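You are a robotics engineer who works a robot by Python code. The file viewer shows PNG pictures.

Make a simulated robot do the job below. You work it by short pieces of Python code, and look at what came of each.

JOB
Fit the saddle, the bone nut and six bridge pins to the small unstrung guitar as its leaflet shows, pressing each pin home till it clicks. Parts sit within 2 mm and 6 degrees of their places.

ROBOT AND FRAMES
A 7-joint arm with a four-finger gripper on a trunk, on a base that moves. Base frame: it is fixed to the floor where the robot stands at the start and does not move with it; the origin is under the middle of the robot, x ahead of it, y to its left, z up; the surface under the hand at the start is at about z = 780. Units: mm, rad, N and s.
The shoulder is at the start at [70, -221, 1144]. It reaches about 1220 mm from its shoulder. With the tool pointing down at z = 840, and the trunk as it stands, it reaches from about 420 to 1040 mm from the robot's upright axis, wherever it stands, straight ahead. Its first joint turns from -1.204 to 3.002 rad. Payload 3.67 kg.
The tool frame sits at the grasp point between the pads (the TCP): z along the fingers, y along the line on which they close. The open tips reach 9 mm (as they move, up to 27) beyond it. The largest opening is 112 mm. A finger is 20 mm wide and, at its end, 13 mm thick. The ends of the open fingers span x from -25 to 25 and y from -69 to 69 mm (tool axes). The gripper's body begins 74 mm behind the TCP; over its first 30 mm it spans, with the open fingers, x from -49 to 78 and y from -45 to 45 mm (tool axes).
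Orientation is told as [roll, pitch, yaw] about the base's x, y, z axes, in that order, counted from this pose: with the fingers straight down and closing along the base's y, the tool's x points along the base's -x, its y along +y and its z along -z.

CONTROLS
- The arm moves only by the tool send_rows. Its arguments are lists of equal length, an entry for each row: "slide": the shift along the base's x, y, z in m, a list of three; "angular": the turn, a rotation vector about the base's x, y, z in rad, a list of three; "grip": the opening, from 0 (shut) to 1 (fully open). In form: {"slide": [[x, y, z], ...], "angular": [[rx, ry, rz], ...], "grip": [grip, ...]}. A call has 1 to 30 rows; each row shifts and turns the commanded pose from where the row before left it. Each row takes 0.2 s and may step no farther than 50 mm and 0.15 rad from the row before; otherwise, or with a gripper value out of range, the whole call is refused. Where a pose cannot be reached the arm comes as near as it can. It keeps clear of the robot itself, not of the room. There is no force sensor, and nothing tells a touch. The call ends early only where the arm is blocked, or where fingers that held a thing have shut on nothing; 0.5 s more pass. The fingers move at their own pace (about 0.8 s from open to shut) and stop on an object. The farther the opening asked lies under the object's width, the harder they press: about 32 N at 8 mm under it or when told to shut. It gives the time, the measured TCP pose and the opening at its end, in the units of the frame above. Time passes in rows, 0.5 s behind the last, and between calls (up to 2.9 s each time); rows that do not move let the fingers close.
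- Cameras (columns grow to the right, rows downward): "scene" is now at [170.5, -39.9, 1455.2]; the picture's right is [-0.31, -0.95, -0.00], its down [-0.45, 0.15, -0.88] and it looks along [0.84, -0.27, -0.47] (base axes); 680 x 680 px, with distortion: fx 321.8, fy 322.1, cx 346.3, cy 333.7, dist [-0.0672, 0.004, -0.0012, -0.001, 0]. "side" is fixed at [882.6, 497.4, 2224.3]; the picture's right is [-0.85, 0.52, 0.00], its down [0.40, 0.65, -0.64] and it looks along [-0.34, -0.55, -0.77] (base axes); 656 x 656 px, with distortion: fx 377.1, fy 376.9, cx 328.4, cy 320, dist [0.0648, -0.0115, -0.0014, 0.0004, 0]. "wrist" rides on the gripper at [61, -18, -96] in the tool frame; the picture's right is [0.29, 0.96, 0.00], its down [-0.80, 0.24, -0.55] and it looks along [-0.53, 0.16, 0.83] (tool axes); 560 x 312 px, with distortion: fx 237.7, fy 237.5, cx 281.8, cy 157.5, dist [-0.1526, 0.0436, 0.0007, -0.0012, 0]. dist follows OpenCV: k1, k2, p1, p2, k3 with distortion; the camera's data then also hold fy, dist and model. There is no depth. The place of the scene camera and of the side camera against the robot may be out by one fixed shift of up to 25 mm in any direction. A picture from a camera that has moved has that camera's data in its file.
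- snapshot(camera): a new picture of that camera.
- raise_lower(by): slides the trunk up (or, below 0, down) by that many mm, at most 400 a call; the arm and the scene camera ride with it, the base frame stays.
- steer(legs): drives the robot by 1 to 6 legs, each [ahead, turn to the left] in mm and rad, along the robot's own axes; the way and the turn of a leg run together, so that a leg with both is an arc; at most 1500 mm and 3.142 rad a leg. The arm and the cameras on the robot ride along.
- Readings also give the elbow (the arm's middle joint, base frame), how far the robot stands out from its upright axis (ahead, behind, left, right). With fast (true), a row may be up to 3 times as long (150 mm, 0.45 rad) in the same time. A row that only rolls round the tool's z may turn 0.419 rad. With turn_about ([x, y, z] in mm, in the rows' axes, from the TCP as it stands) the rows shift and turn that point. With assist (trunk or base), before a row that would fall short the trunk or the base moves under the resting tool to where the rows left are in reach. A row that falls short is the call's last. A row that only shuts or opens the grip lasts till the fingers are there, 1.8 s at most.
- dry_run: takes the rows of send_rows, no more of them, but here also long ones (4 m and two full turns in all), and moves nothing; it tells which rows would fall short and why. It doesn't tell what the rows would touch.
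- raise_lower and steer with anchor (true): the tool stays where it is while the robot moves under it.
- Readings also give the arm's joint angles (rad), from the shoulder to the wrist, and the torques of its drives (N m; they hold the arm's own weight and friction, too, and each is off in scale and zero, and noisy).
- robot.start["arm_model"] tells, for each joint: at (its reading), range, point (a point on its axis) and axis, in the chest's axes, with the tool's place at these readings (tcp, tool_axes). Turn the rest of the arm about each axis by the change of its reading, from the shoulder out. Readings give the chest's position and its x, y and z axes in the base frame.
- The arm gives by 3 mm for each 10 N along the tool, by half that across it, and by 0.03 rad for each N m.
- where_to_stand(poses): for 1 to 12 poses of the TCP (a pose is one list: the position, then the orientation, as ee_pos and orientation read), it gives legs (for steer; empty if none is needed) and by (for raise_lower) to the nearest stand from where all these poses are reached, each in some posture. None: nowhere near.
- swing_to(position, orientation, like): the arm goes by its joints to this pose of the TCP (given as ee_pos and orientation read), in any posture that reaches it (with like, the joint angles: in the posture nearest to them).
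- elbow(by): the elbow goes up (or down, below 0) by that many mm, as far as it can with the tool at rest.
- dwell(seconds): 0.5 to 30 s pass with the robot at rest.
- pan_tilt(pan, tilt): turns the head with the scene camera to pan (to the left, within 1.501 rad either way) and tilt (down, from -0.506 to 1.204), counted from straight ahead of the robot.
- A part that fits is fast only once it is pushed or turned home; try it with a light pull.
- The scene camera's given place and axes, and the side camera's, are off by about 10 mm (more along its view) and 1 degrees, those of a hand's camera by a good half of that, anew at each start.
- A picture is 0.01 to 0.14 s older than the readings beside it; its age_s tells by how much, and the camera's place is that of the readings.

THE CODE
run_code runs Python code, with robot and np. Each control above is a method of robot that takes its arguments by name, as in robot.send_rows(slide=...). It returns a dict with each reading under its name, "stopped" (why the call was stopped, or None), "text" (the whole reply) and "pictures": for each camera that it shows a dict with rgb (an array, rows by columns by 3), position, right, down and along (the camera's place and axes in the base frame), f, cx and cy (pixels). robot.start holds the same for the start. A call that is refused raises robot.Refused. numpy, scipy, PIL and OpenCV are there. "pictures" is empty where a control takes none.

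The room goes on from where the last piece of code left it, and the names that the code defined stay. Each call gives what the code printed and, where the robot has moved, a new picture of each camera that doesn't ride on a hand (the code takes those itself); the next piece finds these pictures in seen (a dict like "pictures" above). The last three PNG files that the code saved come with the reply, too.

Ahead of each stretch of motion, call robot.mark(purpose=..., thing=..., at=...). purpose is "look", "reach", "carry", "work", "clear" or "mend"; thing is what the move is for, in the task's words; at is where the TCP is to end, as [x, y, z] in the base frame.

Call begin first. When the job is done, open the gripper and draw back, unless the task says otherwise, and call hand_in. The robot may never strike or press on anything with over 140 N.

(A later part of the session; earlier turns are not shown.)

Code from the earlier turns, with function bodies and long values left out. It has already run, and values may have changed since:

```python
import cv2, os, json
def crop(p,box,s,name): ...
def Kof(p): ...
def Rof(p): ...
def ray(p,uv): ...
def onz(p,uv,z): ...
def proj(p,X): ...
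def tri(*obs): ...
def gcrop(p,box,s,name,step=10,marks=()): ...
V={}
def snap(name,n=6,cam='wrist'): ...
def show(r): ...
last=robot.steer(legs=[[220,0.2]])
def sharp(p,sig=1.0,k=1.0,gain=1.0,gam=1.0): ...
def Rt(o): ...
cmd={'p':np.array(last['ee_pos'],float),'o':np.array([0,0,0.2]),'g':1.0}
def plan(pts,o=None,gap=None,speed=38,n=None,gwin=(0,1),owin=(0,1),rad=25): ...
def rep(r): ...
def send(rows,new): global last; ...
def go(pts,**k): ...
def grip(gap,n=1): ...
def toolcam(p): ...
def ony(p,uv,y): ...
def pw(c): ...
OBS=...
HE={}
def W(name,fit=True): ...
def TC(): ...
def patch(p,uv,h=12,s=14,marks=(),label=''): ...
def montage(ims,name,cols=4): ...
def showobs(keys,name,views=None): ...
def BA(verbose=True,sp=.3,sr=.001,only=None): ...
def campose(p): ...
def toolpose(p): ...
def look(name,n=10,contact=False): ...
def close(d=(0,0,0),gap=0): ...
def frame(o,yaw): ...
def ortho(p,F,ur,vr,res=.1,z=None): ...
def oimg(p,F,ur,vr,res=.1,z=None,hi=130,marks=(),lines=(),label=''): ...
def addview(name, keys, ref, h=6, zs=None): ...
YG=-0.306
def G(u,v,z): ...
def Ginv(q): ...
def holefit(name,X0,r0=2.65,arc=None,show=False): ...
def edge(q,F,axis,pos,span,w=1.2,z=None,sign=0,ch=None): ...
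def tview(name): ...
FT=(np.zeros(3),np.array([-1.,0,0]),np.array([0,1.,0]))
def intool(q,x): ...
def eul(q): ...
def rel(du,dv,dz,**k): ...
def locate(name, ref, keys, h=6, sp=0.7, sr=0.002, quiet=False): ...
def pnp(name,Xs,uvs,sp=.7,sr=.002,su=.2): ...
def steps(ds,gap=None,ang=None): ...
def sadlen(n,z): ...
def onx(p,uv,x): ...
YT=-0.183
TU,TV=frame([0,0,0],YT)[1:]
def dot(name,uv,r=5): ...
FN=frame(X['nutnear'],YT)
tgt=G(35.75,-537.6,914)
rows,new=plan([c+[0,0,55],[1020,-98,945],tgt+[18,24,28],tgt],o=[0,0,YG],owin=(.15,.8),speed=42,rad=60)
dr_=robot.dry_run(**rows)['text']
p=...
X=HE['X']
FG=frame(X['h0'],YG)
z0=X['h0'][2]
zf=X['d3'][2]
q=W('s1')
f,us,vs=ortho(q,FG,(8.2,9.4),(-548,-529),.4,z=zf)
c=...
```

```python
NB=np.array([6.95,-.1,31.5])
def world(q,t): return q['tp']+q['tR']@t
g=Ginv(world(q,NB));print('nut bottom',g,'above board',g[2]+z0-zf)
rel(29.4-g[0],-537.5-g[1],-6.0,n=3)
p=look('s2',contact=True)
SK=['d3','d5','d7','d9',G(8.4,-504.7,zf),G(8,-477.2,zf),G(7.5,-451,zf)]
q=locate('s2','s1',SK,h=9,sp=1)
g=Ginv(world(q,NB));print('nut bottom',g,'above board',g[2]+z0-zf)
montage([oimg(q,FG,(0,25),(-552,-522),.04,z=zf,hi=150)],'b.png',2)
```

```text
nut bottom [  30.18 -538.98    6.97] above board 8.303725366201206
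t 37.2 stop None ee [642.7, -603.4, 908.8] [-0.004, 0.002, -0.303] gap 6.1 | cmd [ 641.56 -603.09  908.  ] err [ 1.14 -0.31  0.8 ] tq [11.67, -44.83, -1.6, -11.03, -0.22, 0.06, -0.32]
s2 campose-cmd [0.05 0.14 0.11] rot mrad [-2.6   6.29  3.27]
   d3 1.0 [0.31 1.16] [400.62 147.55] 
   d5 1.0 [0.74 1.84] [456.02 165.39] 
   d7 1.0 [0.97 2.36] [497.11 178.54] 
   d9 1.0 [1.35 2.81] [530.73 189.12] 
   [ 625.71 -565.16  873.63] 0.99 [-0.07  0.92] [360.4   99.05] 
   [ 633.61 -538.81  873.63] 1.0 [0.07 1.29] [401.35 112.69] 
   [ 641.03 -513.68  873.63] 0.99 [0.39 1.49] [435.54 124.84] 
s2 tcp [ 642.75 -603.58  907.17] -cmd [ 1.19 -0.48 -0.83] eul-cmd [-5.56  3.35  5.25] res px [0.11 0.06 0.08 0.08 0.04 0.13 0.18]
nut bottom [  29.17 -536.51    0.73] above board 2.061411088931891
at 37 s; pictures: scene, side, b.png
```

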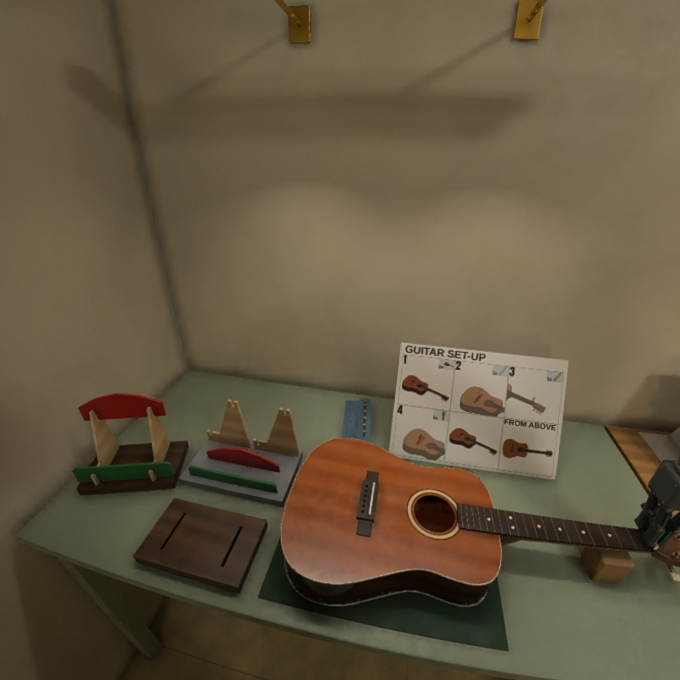

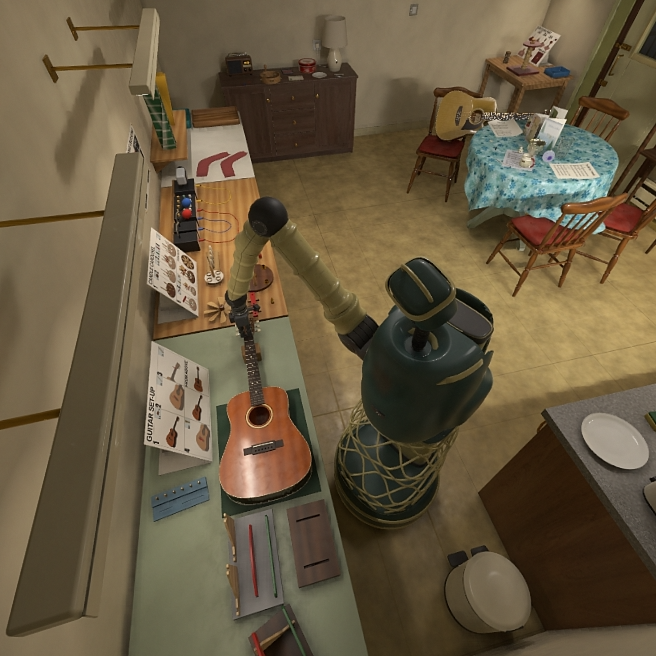

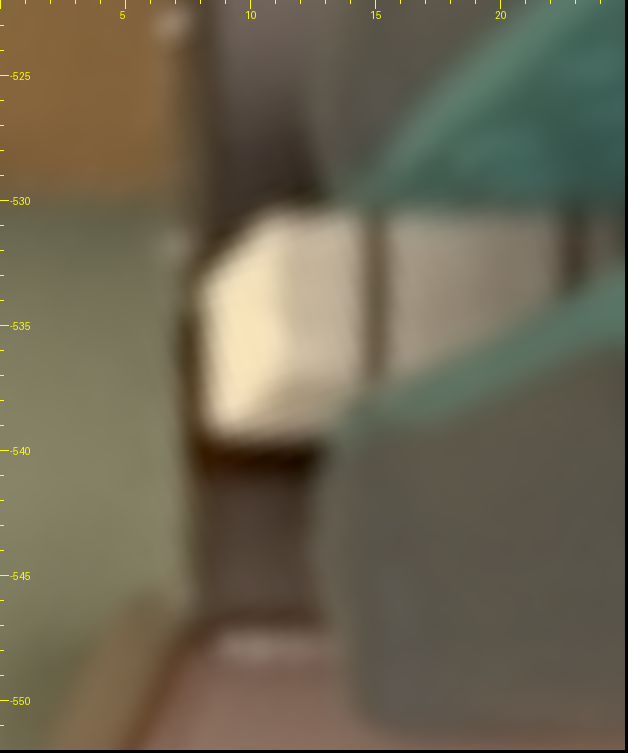

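```python
steps([(.2,-.95,-.3),(0,0,-1),(0,0,-1.7),(0,0,-2.3)],ang=(0,0,-.003))
p=look('s3',contact=True)
q=locate('s3','s1',SK,h=9,sp=1,quiet=True)
g=Ginv(world(q,NB));print('nut bottom',g,'above board',g[2]+z0-zf)
montage([oimg(q,FG,(0,25),(-552,-522),.04,z=zf,hi=150),oimg(tview('s3'),FT,(-40,-15),(-15,15),.04,z=21,hi=200)],'b.png',2)
```

```text
t 38.3 stop None ee [642.4, -606.1, 903.1] [-0.002, 0.003, -0.311] gap 6.1 | cmd [ 641.47 -604.06  902.7 ] err [ 0.93 -2.04  0.4 ] tq [11.91, -44.18, -1.68, -11.23, -0.26, 0.1, -0.41]
s3 campose-cmd [ 1.07 -1.95 -0.63] rot mrad [-4.74  3.86 -0.94]
s3 tcp [ 642.37 -605.4   902.78] -cmd [ 0.9  -1.34  0.08] eul-cmd [-4.42  2.51 -1.32] res px [0.12 0.14 0.18 0.17 0.04 0.05 0.05]
nut bottom [  29.38 -538.26   -3.67] above board -2.3362345175620476
at 38 s; pictures: scene, side, b.png
```

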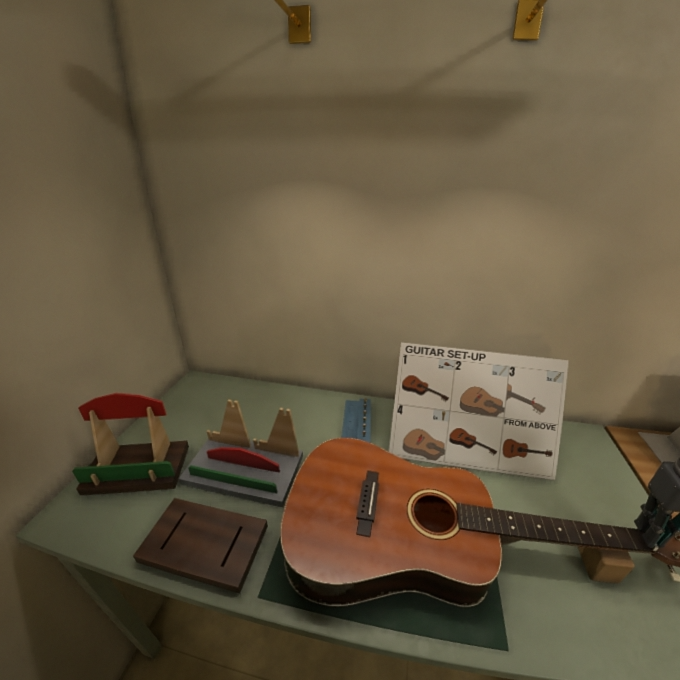

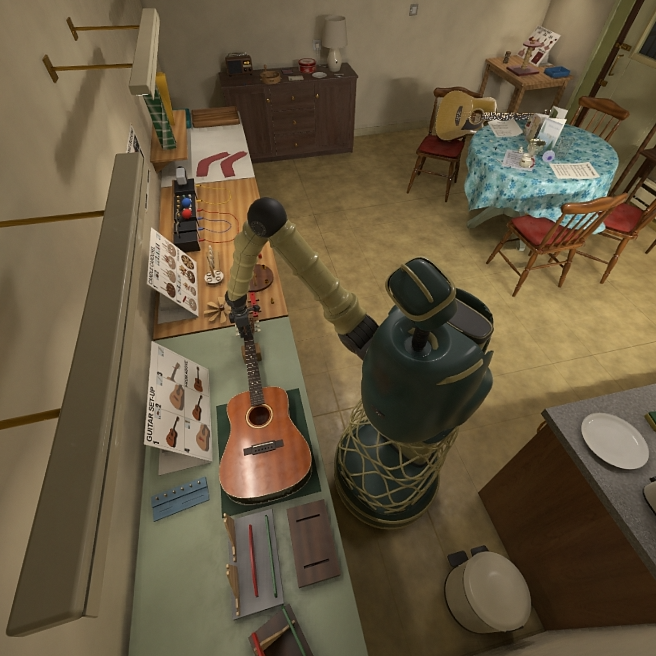

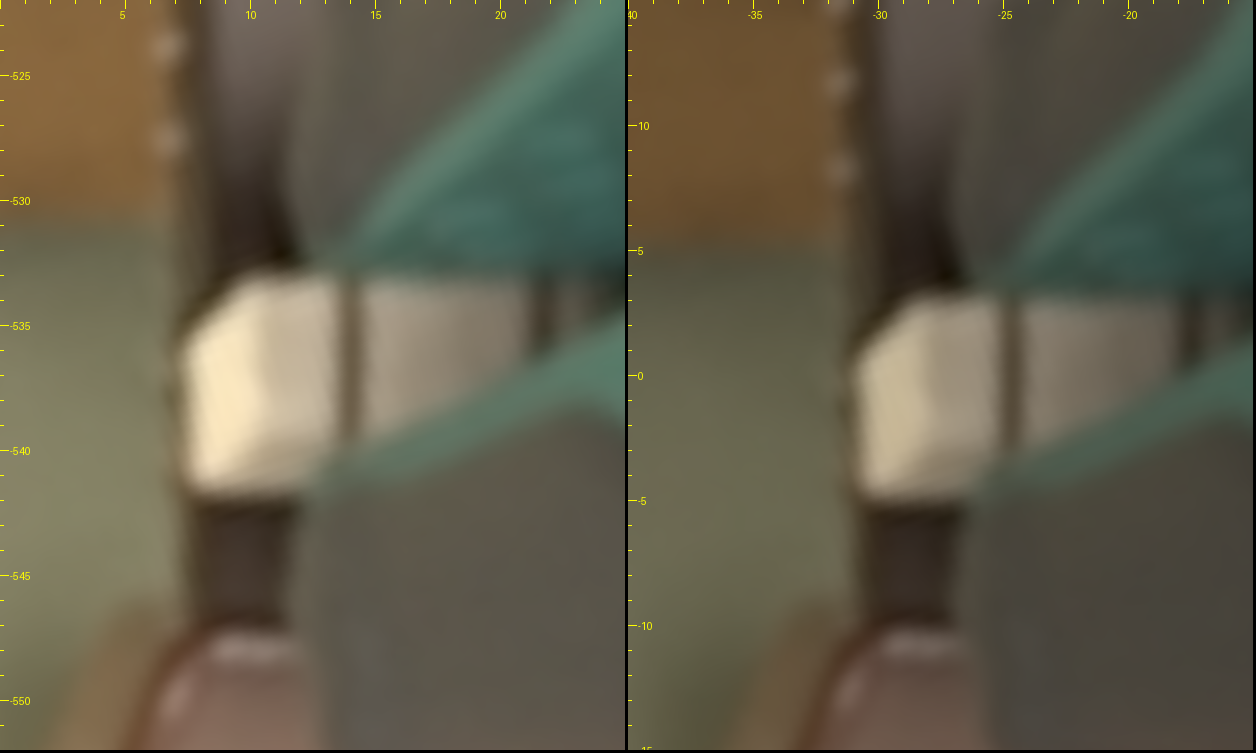

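```python
steps([(0,.55,0),(0,0,-.7),(0,0,-1.5),(0,0,-2)])
p=look('s4',contact=True)
q=locate('s4','s1',SK,h=9,sp=1,quiet=True)
g=Ginv(world(q,NB));print('nut bottom',g,'above board',g[2]+z0-zf)
montage([oimg(q,FG,(0,25),(-552,-522),.04,z=zf,hi=150),oimg(tview('s4'),FT,(-40,-15),(-15,15),.04,z=21,hi=200)],'b.png',2)
```

```text
t 39.3 stop None ee [642.7, -604.5, 900.8] [-0.001, 0.002, -0.309] gap 6.1 | cmd [ 641.63 -603.53  898.5 ] err [ 1.07 -0.97  2.3 ] tq [11.35, -41.55, -2.33, -10.93, -0.24, 0.31, -0.33]
s4 campose-cmd [ 1.61 -1.29  1.66] rot mrad [-1.06  3.79 -0.37]
s4 tcp [ 642.87 -604.63  900.14] -cmd [ 1.24 -1.1   1.64] eul-cmd [-2.6   2.45 -0.14] res px [0.2  0.12 0.2  0.19 0.02 0.32 0.07]
nut bottom [  29.63 -537.33   -6.3 ] above board -4.970653542143168
at 39 s; pictures: scene, side, b.png
```

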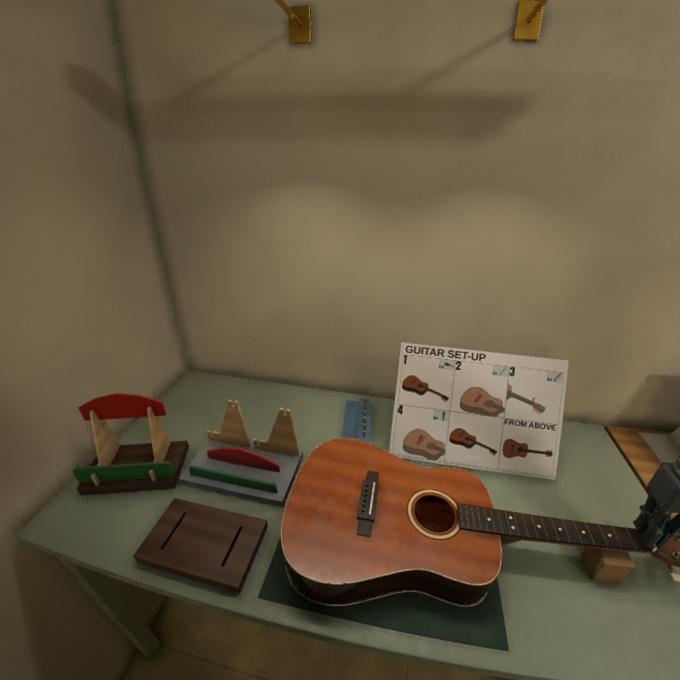

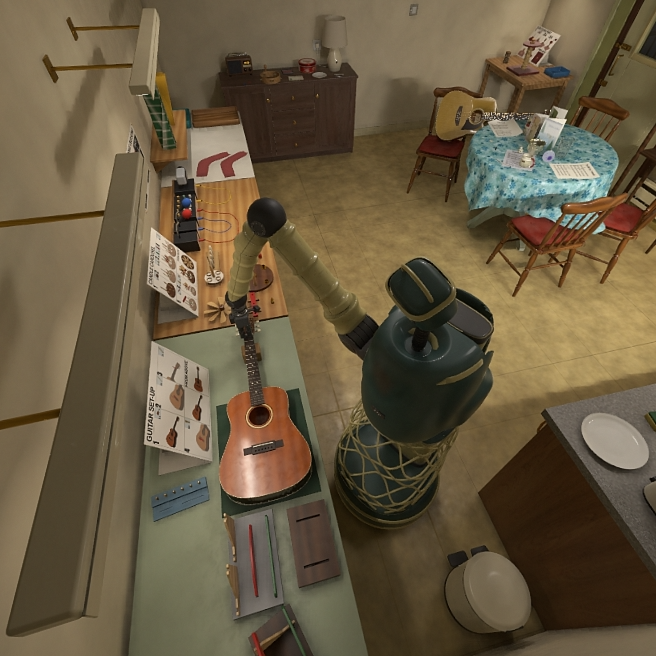

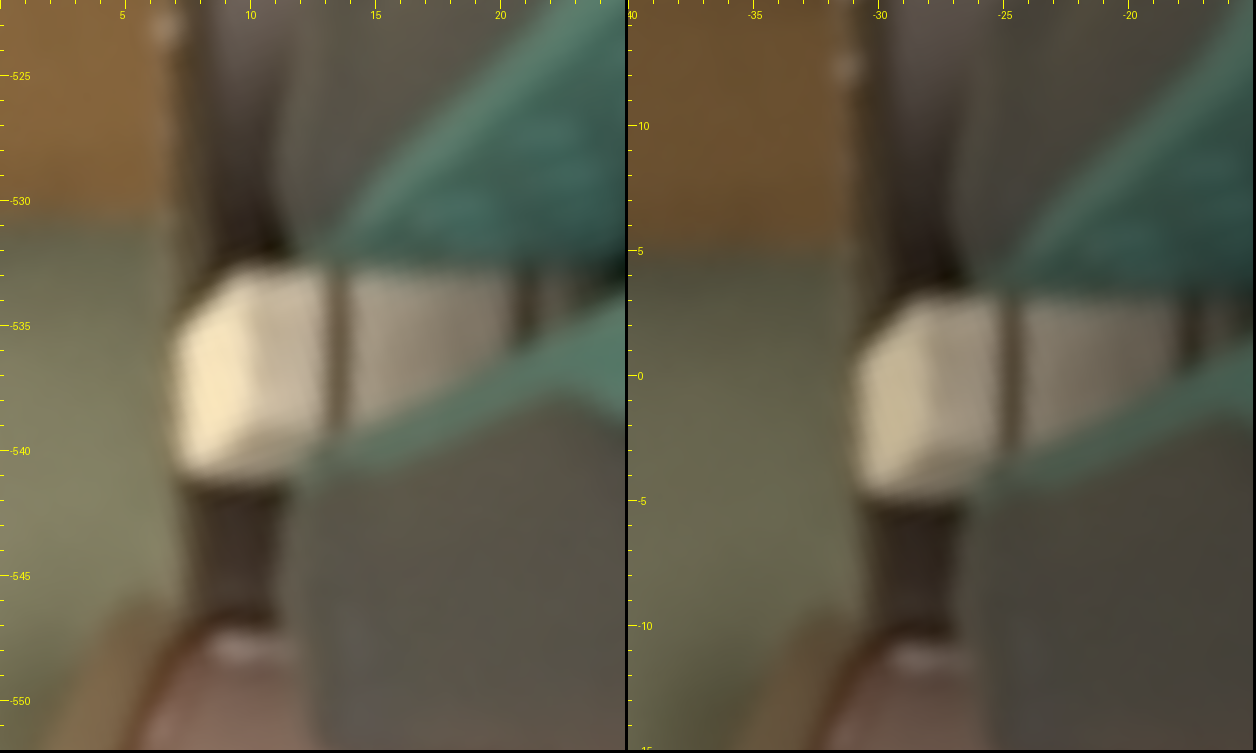

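```python
robot.mark(purpose='clear',thing='bone nut',at=(cmd['p']+[0,0,2.8]).tolist())
steps([(0,0,1.5),(0,0,0.3),(0,0,1.0)],gap=[0,14,14])
p=look('s5',contact=True)
q=locate('s5','s1',SK,h=9,sp=1,quiet=True)
montage([oimg(W(n),FG,(0,60),(-550,-525),.06,z=zf+5,hi=170,label=n) for n in('s4','s5')],'b.png',1)
def grooves(q,F,z,vr,ur):
    f,us,vs=ortho(q,F,ur,vr,.05,z);g=np.log(f.mean((0,2))+3);d=cv2.GaussianBlur(g[None],(0,0),25)[0]-cv2.GaussianBlur(g[None],(0,0),4)[0]
    return [round(float(us[i]),2) for i in range(30,len(d)-30) if d[i]==d[i-30:i+30].max() and d[i]>.06]
print('tray',grooves(W('n2'),FN,791.32,(1,3),(2,43)))
for zz in (3,4,5,6): print(zz,grooves(q,FG,zf+zz,(-537,-535),(9,51)))
print('held',grooves(W('s4'),FG,zf+5,(-537,-535),(9,24)))
gcrop(sharp(p,gam=.6),(240,40,380,190),7,'c.png',step=5)
```

```text
t 40.4 stop None ee [643.7, -604.1, 901.1] [0.0, 0.002, -0.309] gap 13.3 | cmd [ 641.63 -603.53  901.3 ] err [ 2.07 -0.57 -0.2 ] tq [11.39, -43.53, -1.11, -9.92, -0.06, 0.3, -0.38]
s5 campose-cmd [ 2.19 -0.25  0.01] rot mrad [-0.8   3.01 -0.14]
s5 tcp [ 643.06 -605.1   900.78] -cmd [ 1.43 -1.57 -0.52] eul-cmd [-1.23  2.02  0.39] res px [0.06 0.13 0.03 0.06 0.06 0.23 0.38]
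tray [10.15, 17.35, 24.5, 31.55, 38.4]
3 [12.0, 19.2, 26.2, 33.25, 40.35, 47.05]
4 [11.75, 18.85, 25.8, 32.8, 39.85, 46.5]
5 [11.45, 18.5, 25.45, 32.35, 39.3, 45.9]
6 [11.2, 18.15, 25.05, 31.85, 38.8, 45.35]
held [12.1, 19.3]
at 40 s; pictures: scene, side, b.png, c.png
```

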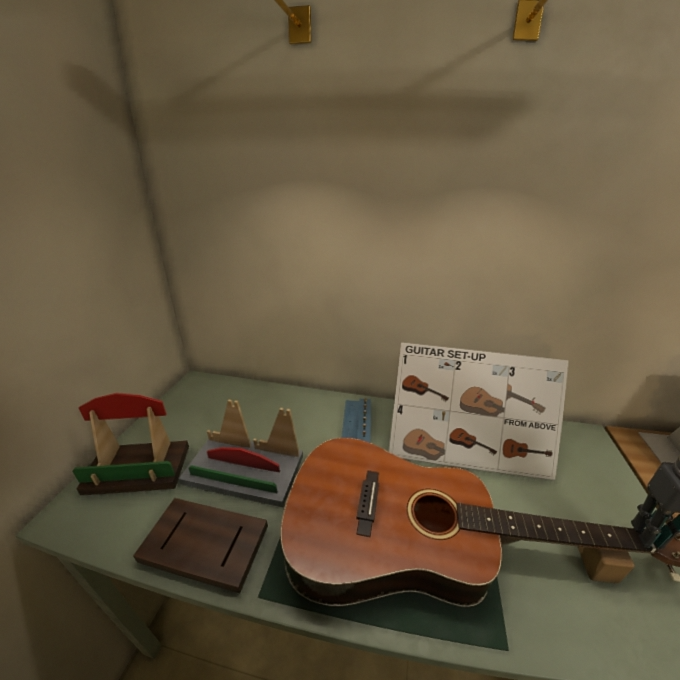

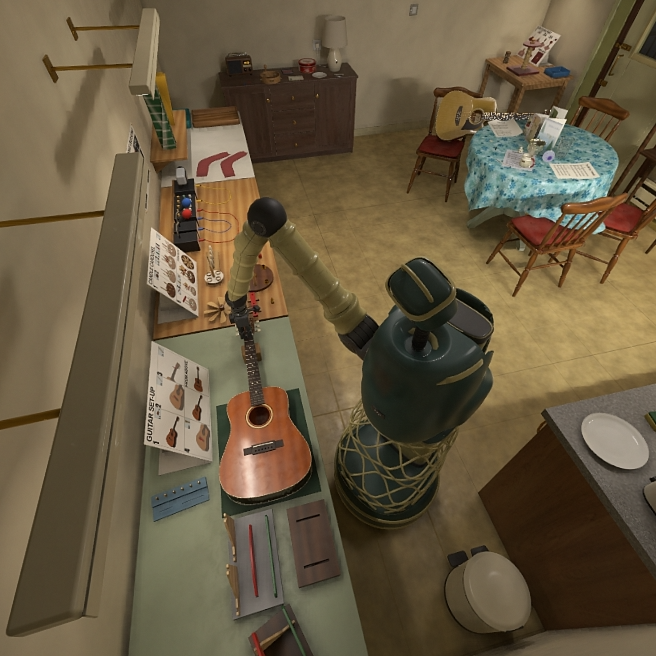

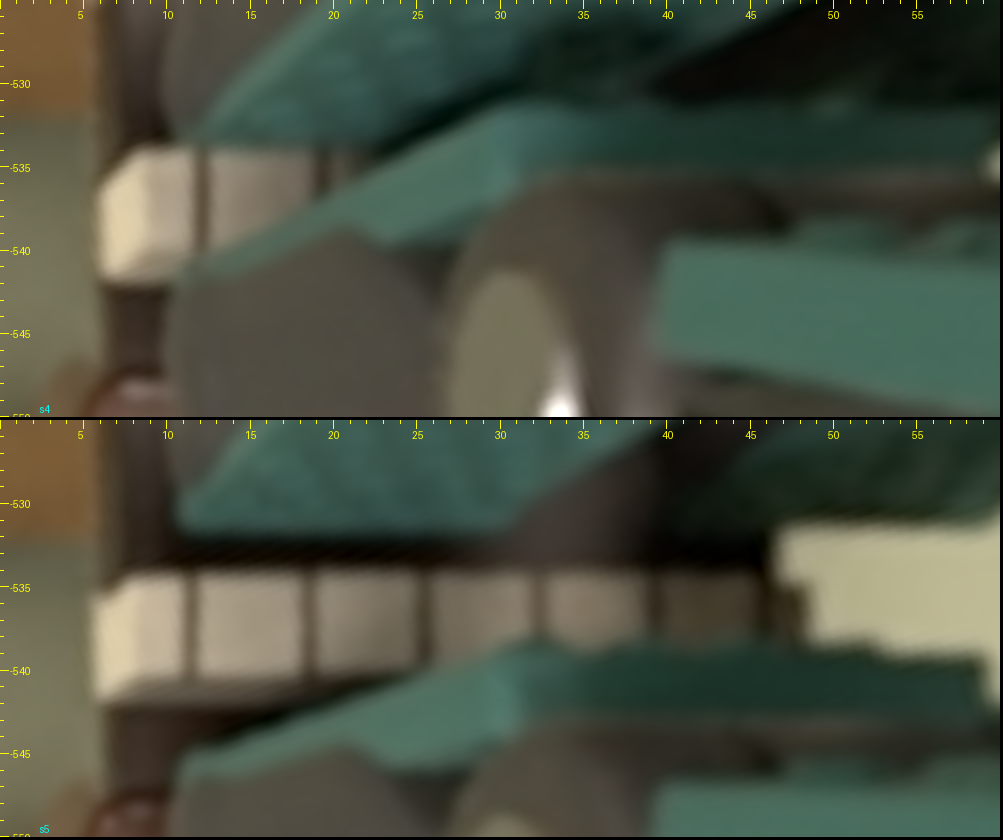

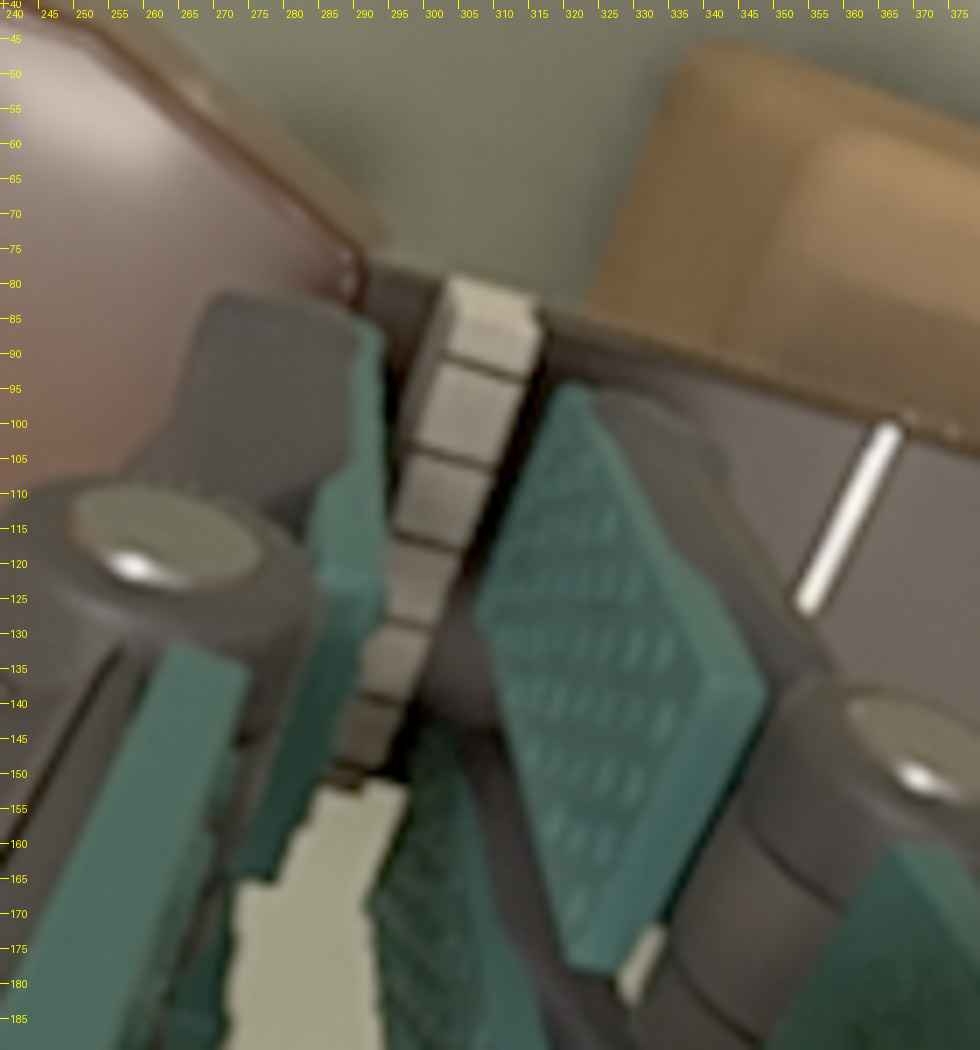

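```python
robot.mark(purpose='work',thing='bone nut',at=cmd['p'].tolist())
steps([(0,.3,0),(0,0,0),(0,0,-3.5),(0,0,-3.5)],gap=[14,0,0,0])
p=look('s6',contact=True);q=locate('s6','s1',SK,h=9,sp=1,quiet=True)
print(grooves(q,FG,zf+3,(-537,-535),(9,24)))
robot.mark(purpose='clear',thing='bone nut',at=(cmd['p']+[0,0,22]).tolist())
steps([(0,0,3.5),(0,0,3),(0,0,0),(0,0,5),(0,0,10)],gap=[0,0,22,22,22])
p=look('s7',contact=True);q=locate('s7','s1',SK,h=9,sp=1,quiet=True)
for zz in (2,3,4): print(zz,grooves(q,FG,zf+zz,(-537,-535),(9,51)))
montage([oimg(W(n),FG,(0,60),(-550,-525),.06,z=zf+3,hi=170,label=n) for n in('s6','s7')],'b.png',1)
gcrop(sharp(p,gam=.6),(240,40,380,190),7,'c.png',step=5)
```

```text
t 41.5 stop None ee [644.0, -603.6, 900.9] [0.0, -0.002, -0.309] gap 6.4 | cmd [ 641.73 -603.25  894.3 ] err [ 2.27 -0.35  6.6 ] tq [8.29, -32.36, -1.72, -4.98, -0.36, 0.04, -0.28]
s6 campose-cmd [ 3.31 -0.6   5.99] rot mrad [-2.3   1.8  -0.42]
s6 tcp [ 643.47 -604.11  900.71] -cmd [ 1.75 -0.87  6.41] eul-cmd [-1.61 -0.65 -0.53] res px [0.19 0.16 0.09 0.16 0.12 0.13 0.25]
[11.85, 19.05]
t 43.6 stop None ee [642.3, -604.7, 916.4] [0.001, -0.001, -0.309] gap 22.1 | cmd [ 641.73 -603.25  915.8 ] err [ 0.57 -1.45  0.6 ] tq [11.43, -43.4, -1.86, -11.36, -0.17, 0.16, -0.41]
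s7 campose-cmd [-0.68 -0.35  0.02] rot mrad [ 0.86 -0.34  0.26]
s7 tcp [ 642.07 -604.15  915.66] -cmd [ 0.35 -0.9  -0.14] eul-cmd [ 0.1  -0.69  0.31] res px [0.11 0.22 0.02 0.06 0.08 0.05 0.09]
2 [12.1, 19.3, 26.35, 33.4, 40.45, 47.35]
3 [11.85, 19.0, 26.0, 33.0, 40.0, 46.8]
4 [11.6, 18.7, 25.6, 32.6, 39.5, 46.3]
at 44 s; pictures: scene, side, b.png, c.png
```

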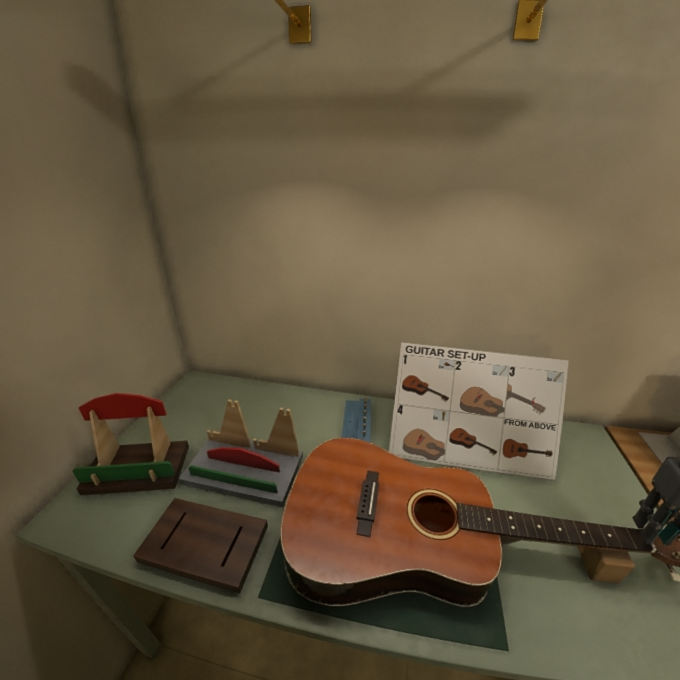

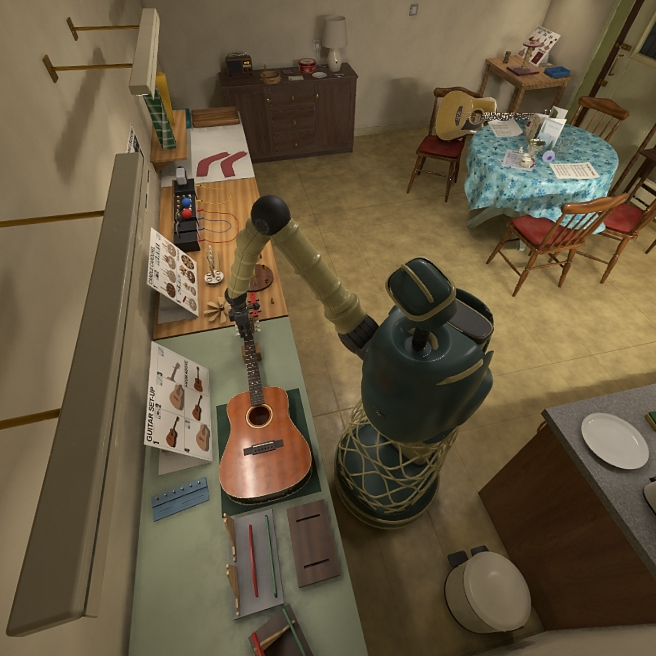

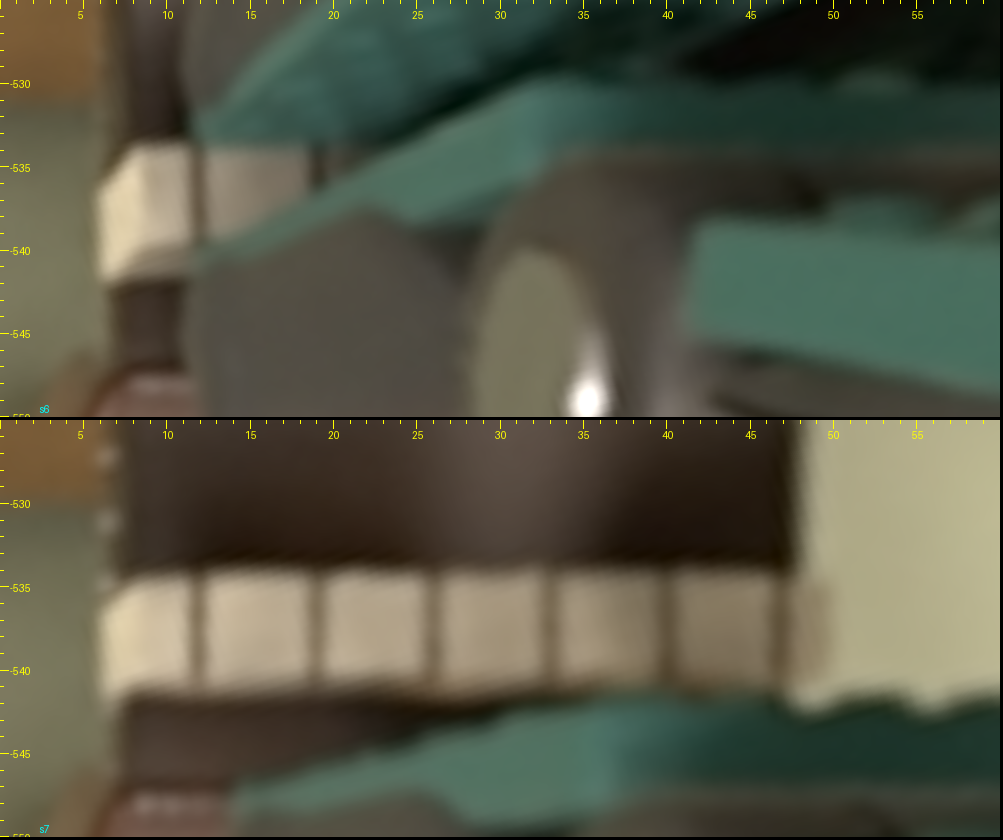

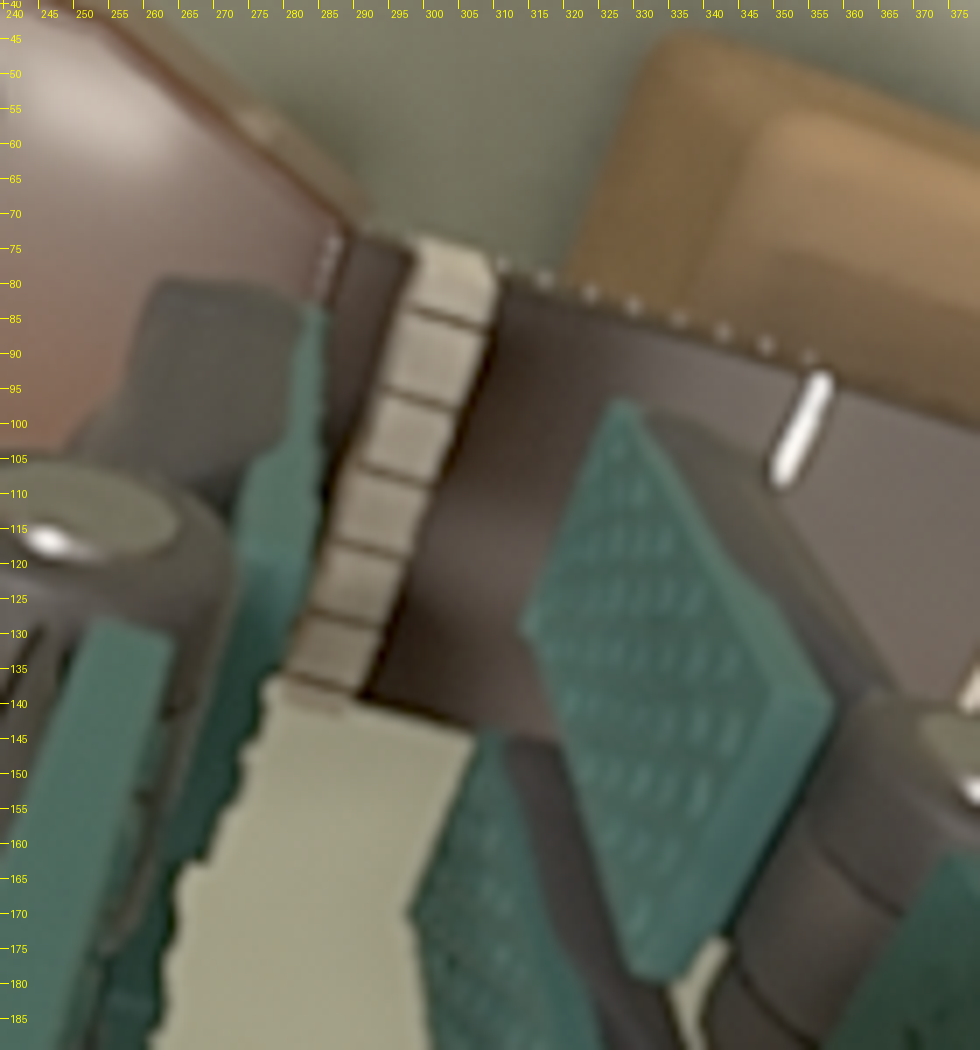

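```python
def sideview(name,top,res=.05,hr=(-8,8),zr=(-30,8),hi=150,q=None,axis=np.array([0,0,1.]),label=''):
    q=W(name) if q is None else q;top=np.array(top,float);d=top-q['position'];e=np.cross(d,axis);e/=np.linalg.norm(e)
    el=np.degrees(np.arccos(abs(d@axis)/np.linalg.norm(d)))
    return oimg(q,(top,e,axis),hr,zr,res,hi=hi,label=f'{name} {label} {el:.0f}deg')
montage([sideview('t4',X['p3']),sideview('t4',X['p2']),sideview('n3',X['p5']),sideview('b2',X['p1']),sideview('s7',X['p0'])],'a.png',5)
montage([patch(V['b1'],(76,253),16,18)],'b.png')
for k in range(6):print(X['p%d'%k])
```

```text
[1040.02 -131.25  812.87]
[1067.76 -136.45  812.86]
[1095.4  -141.57  812.86]
[1122.99 -146.92  812.85]
[1150.81 -152.08  812.87]
[1178.49 -157.39  812.87]
at 44 s; pictures: a.png, b.png
```

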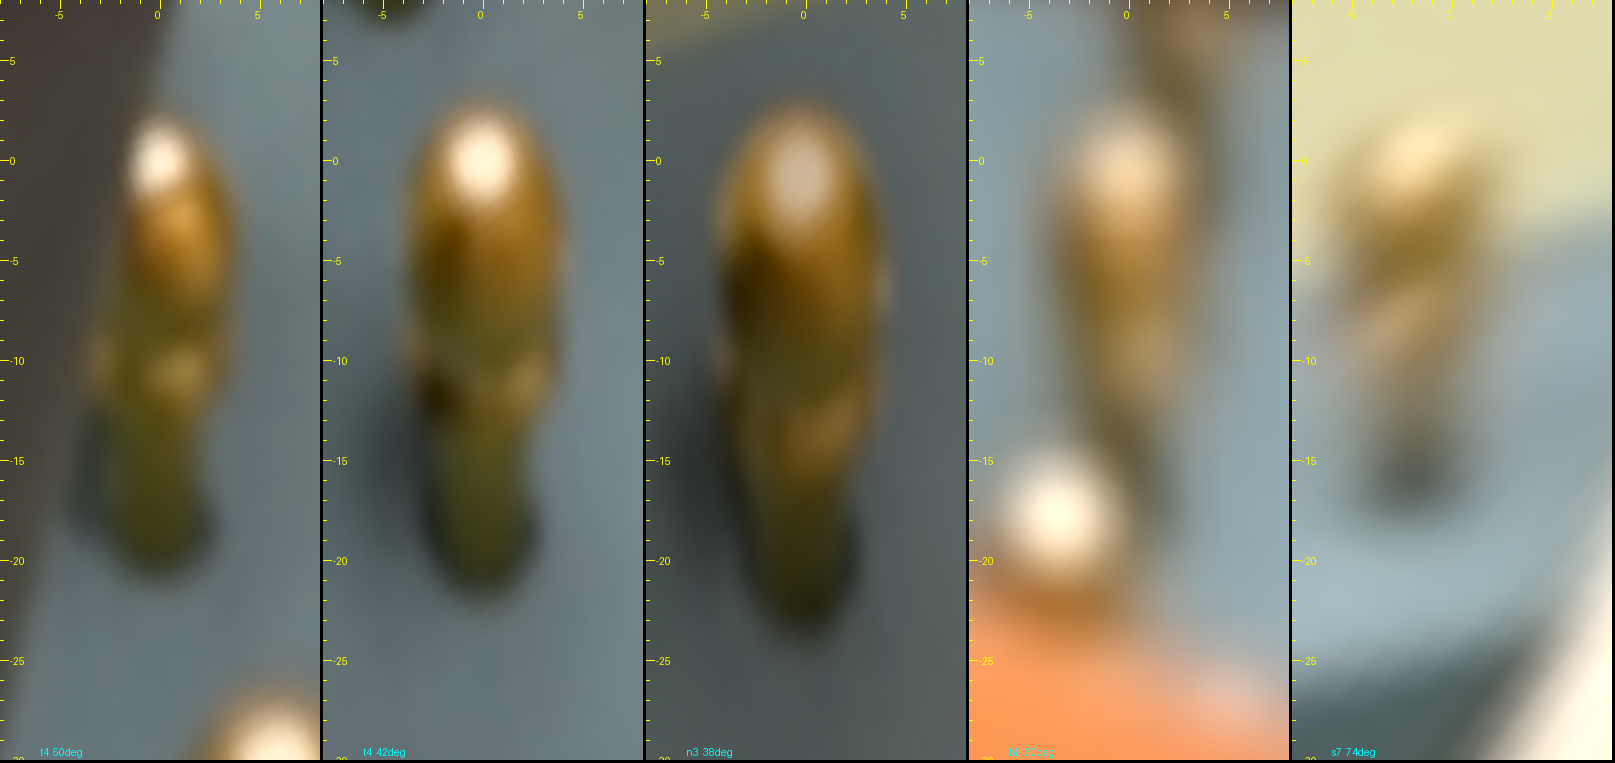

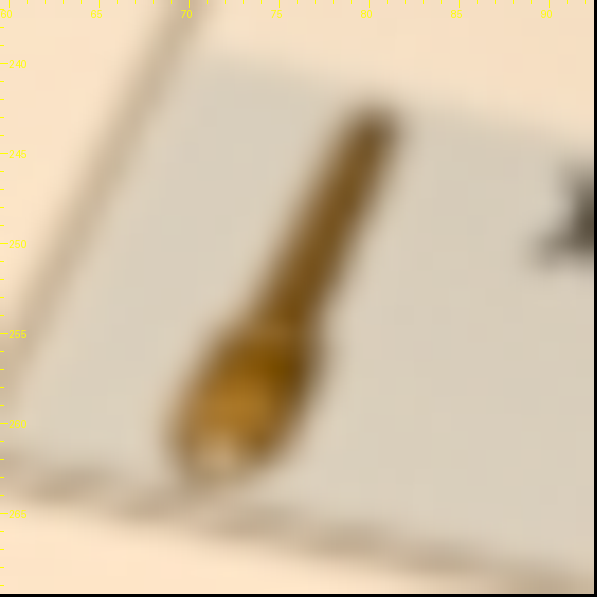

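```python
n_=np.cross(X['lT2']-X['lT1'],X['lx']-X['lT1']);n_/=np.linalg.norm(n_)
for uv in ((0,81),(50,40),(96,1)):
    o,d=ray(W('t1'),uv);e=o+d*((X['lT1']-o)@n_)/(d@n_);print('leaflet edge',e,'side distance from pin row',(e-X['p0'])@TV)
print([onx(TC(),uv,24.85)[1:] for uv in((303,89.5),(299,87.5),(293,85.8),(287,85.3),(282,85),(279,88))])
PX=21.0
tgt=X['p5']+PX*TU+[0,0,20.0]
robot.mark(purpose='reach',thing='bridge pin',at=tgt.tolist())
c=tgt-[2.2,0,0]
rows,new=plan([cmd['p']+[10,14,30],[1015,-100,950],c+[-8,2,60],c],o=[0,0,YT],gap=20,owin=(.15,.8),speed=42,rad=60)
print(len(rows['grip']),np.linalg.norm(rows['slide'],axis=1).max());dr_=robot.dry_run(**rows)['text'];print(dr_)
if 'every row' in dr_:
    send(rows,new)
    p=look('q5a',contact=True); crop(p,(0,0,560,312),2,'a.png')
    gcrop(sharp(p,gam=.7),(240,0,400,170),6,'c.png',step=5)
    q=W('q5a');print(proj(q,[X['p5'],X['p4']]),last['joint angles'],last['elbow'])
```

```text
leaflet edge [1036.05 -201.89  894.07] side distance from pin row -70.17467007294604
leaflet edge [1023.88 -198.39  872.23] side distance from pin row -68.9536614141141
leaflet edge [1008.53 -193.66  844.5 ] side distance from pin row -67.09897997120535
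[array([-2.23, 26.44]), array([-4.3 , 27.94]), array([-7.58, 27.78]), array([-10.86,  25.44]), array([-13.5 ,  23.37]), array([-14.99,  16.93])]
27 0.04177537542746392
every row is in reach
t 49.5 stop None ee [1197.5, -160.0, 833.1] [0.002, 0.001, -0.183] gap 22.1 | cmd [1196.94 -161.22  832.87] err [0.56 1.22 0.23] tq [40.55, -4.43, -4.96, -18.64, -0.16, 0.2, -0.39]
q5a campose-cmd [0.48 0.71 0.14] rot mrad [-0.23 -0.15 -0.6 ]
[[303.23 104.6 ]
 [323.61  49.15]] [2.014, -0.003, -0.333, 1.201, 0.4, -0.874, -0.024] [812.1, -95.4, 1339.1]
at 49 s; pictures: scene, side, a.png, c.png
```

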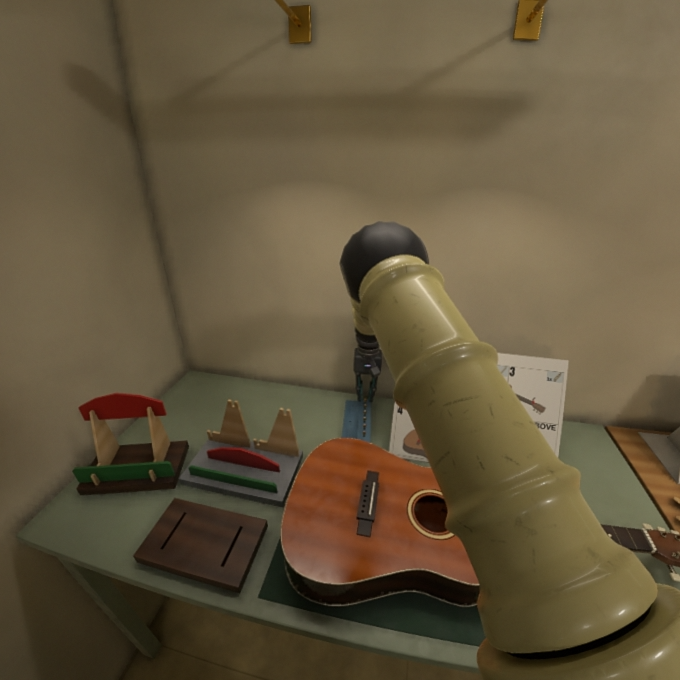

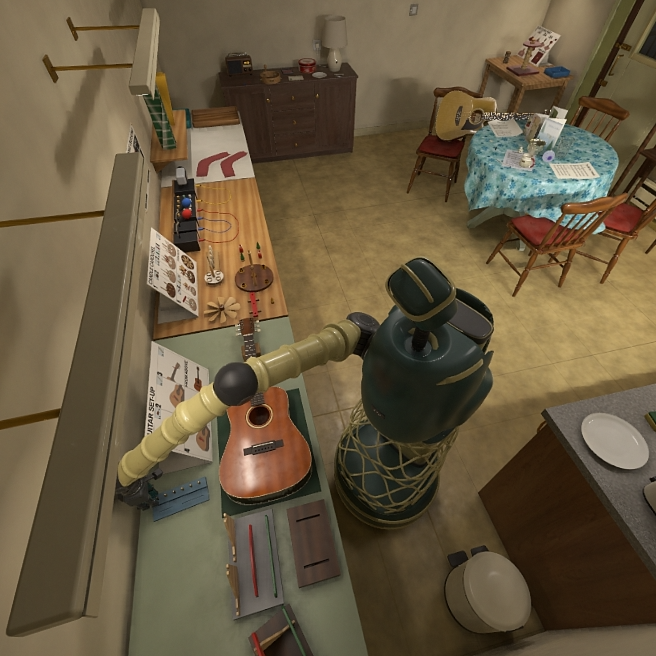

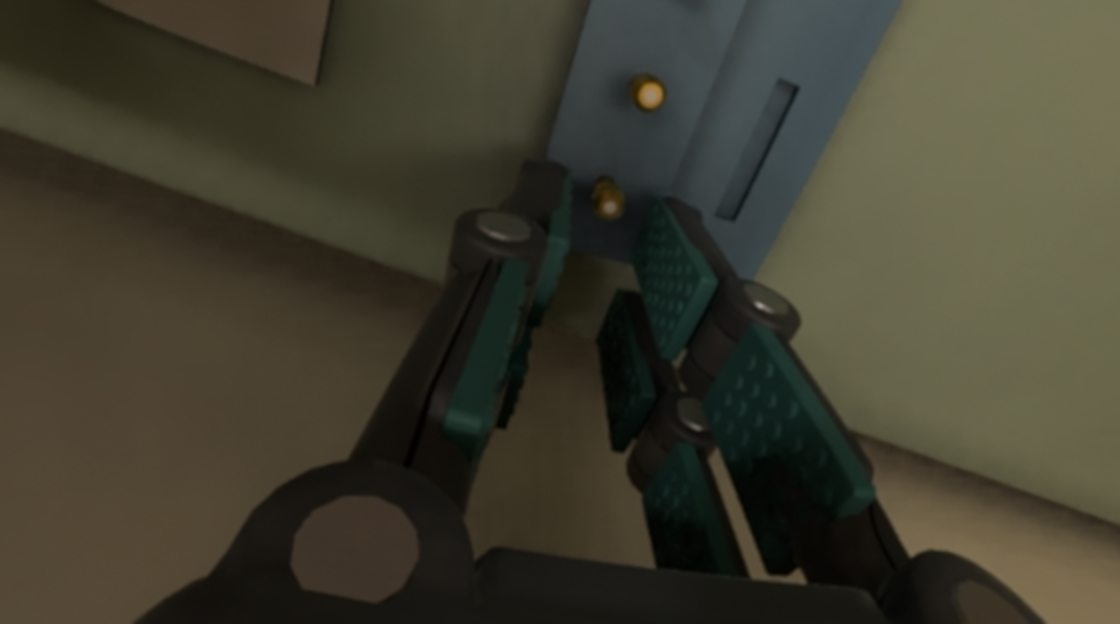

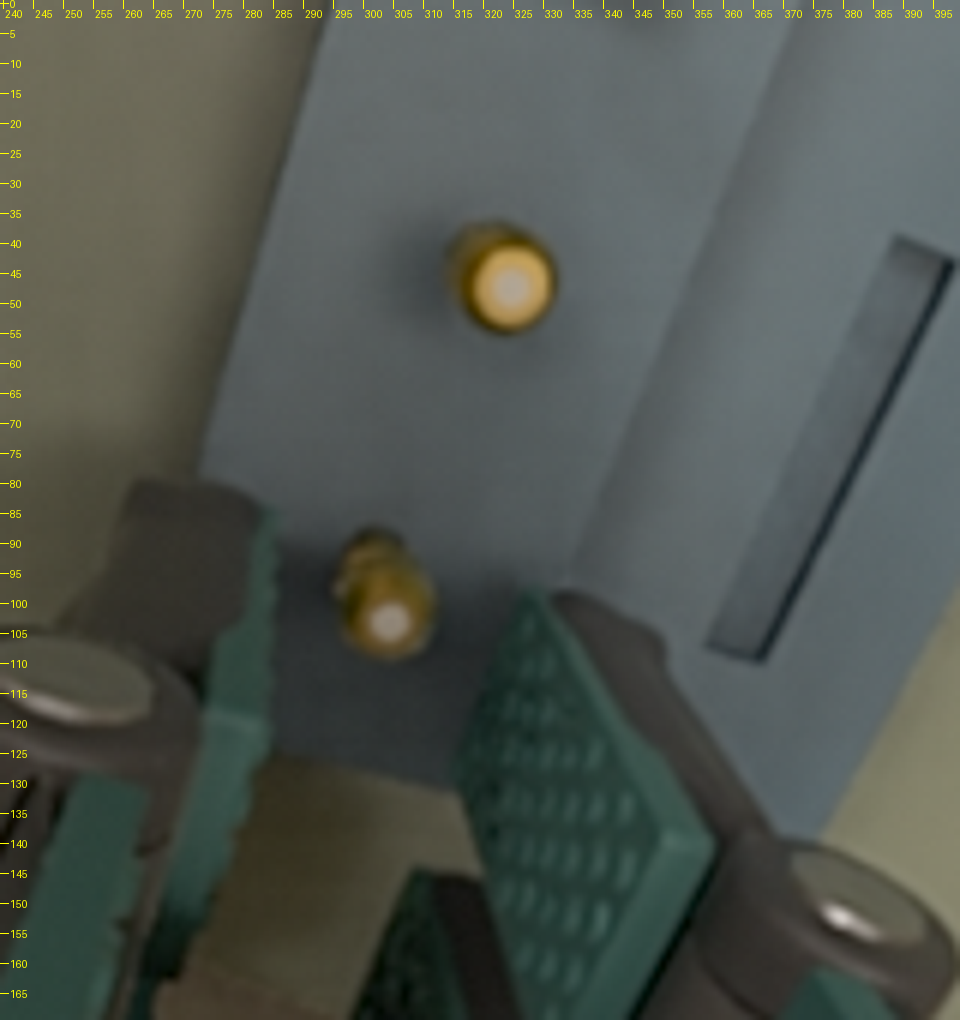

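```python
def locpins(name,ks,extra=()):
    q=W(name,fit=False);Xs=[];uvs=[]
    for k in ks:
        uv=proj(q,X[k])[0]
        if 6<uv[1]<300: Xs.append(X[k]);uvs.append(dot(name,uv,6))
    for a,b in extra: Xs.append(a);uvs.append(b)
    return pnp(name,Xs,uvs,sp=.7,sr=.0015)
q=locpins('q5a',['p5','p4'],[(X['leafc'],(157.2,42.5))])
t=intool(q,X['p5']);print('pin top in tool',t)
d=(PX-t[0])*TU+(t[1]+.1)*TV+[0,0,20-t[2]];print(d)
if np.abs(d).max()<2.5:
    close(d*.7 if np.abs(d).max()>.7 else (0,0,0))
    p=look('q5b',contact=True)
    gcrop(sharp(p,gam=.6),(250,30,380,230),6,'c.png',step=5)
    montage([patch(V[n],(304,98),18,14,label=n) for n in('q5a','q5b')],'b.png')
```

```text
q5a tcp [1198.3  -160.76  832.67] -cmd [ 1.36  0.45 -0.2 ] eul-cmd [ 1.73  0.78 -2.57] res px [0.23 0.02 0.21]
pin top in tool [20.08 -0.38 19.82]
[ 0.86 -0.44  0.18]
t 50.3 stop None ee [1197.7, -160.7, 833.8] [0.004, 0.001, -0.185] gap 8.2 | cmd [1197.54 -161.53  832.99] err [0.16 0.83 0.81] tq [40.02, -5.18, -4.96, -18.49, -0.14, 0.1, -0.39]
q5b campose-cmd [ 0.68  1.17 -1.03] rot mrad [ 3.43  0.9  -0.73]
at 50 s; pictures: scene, side, c.png, b.png
```

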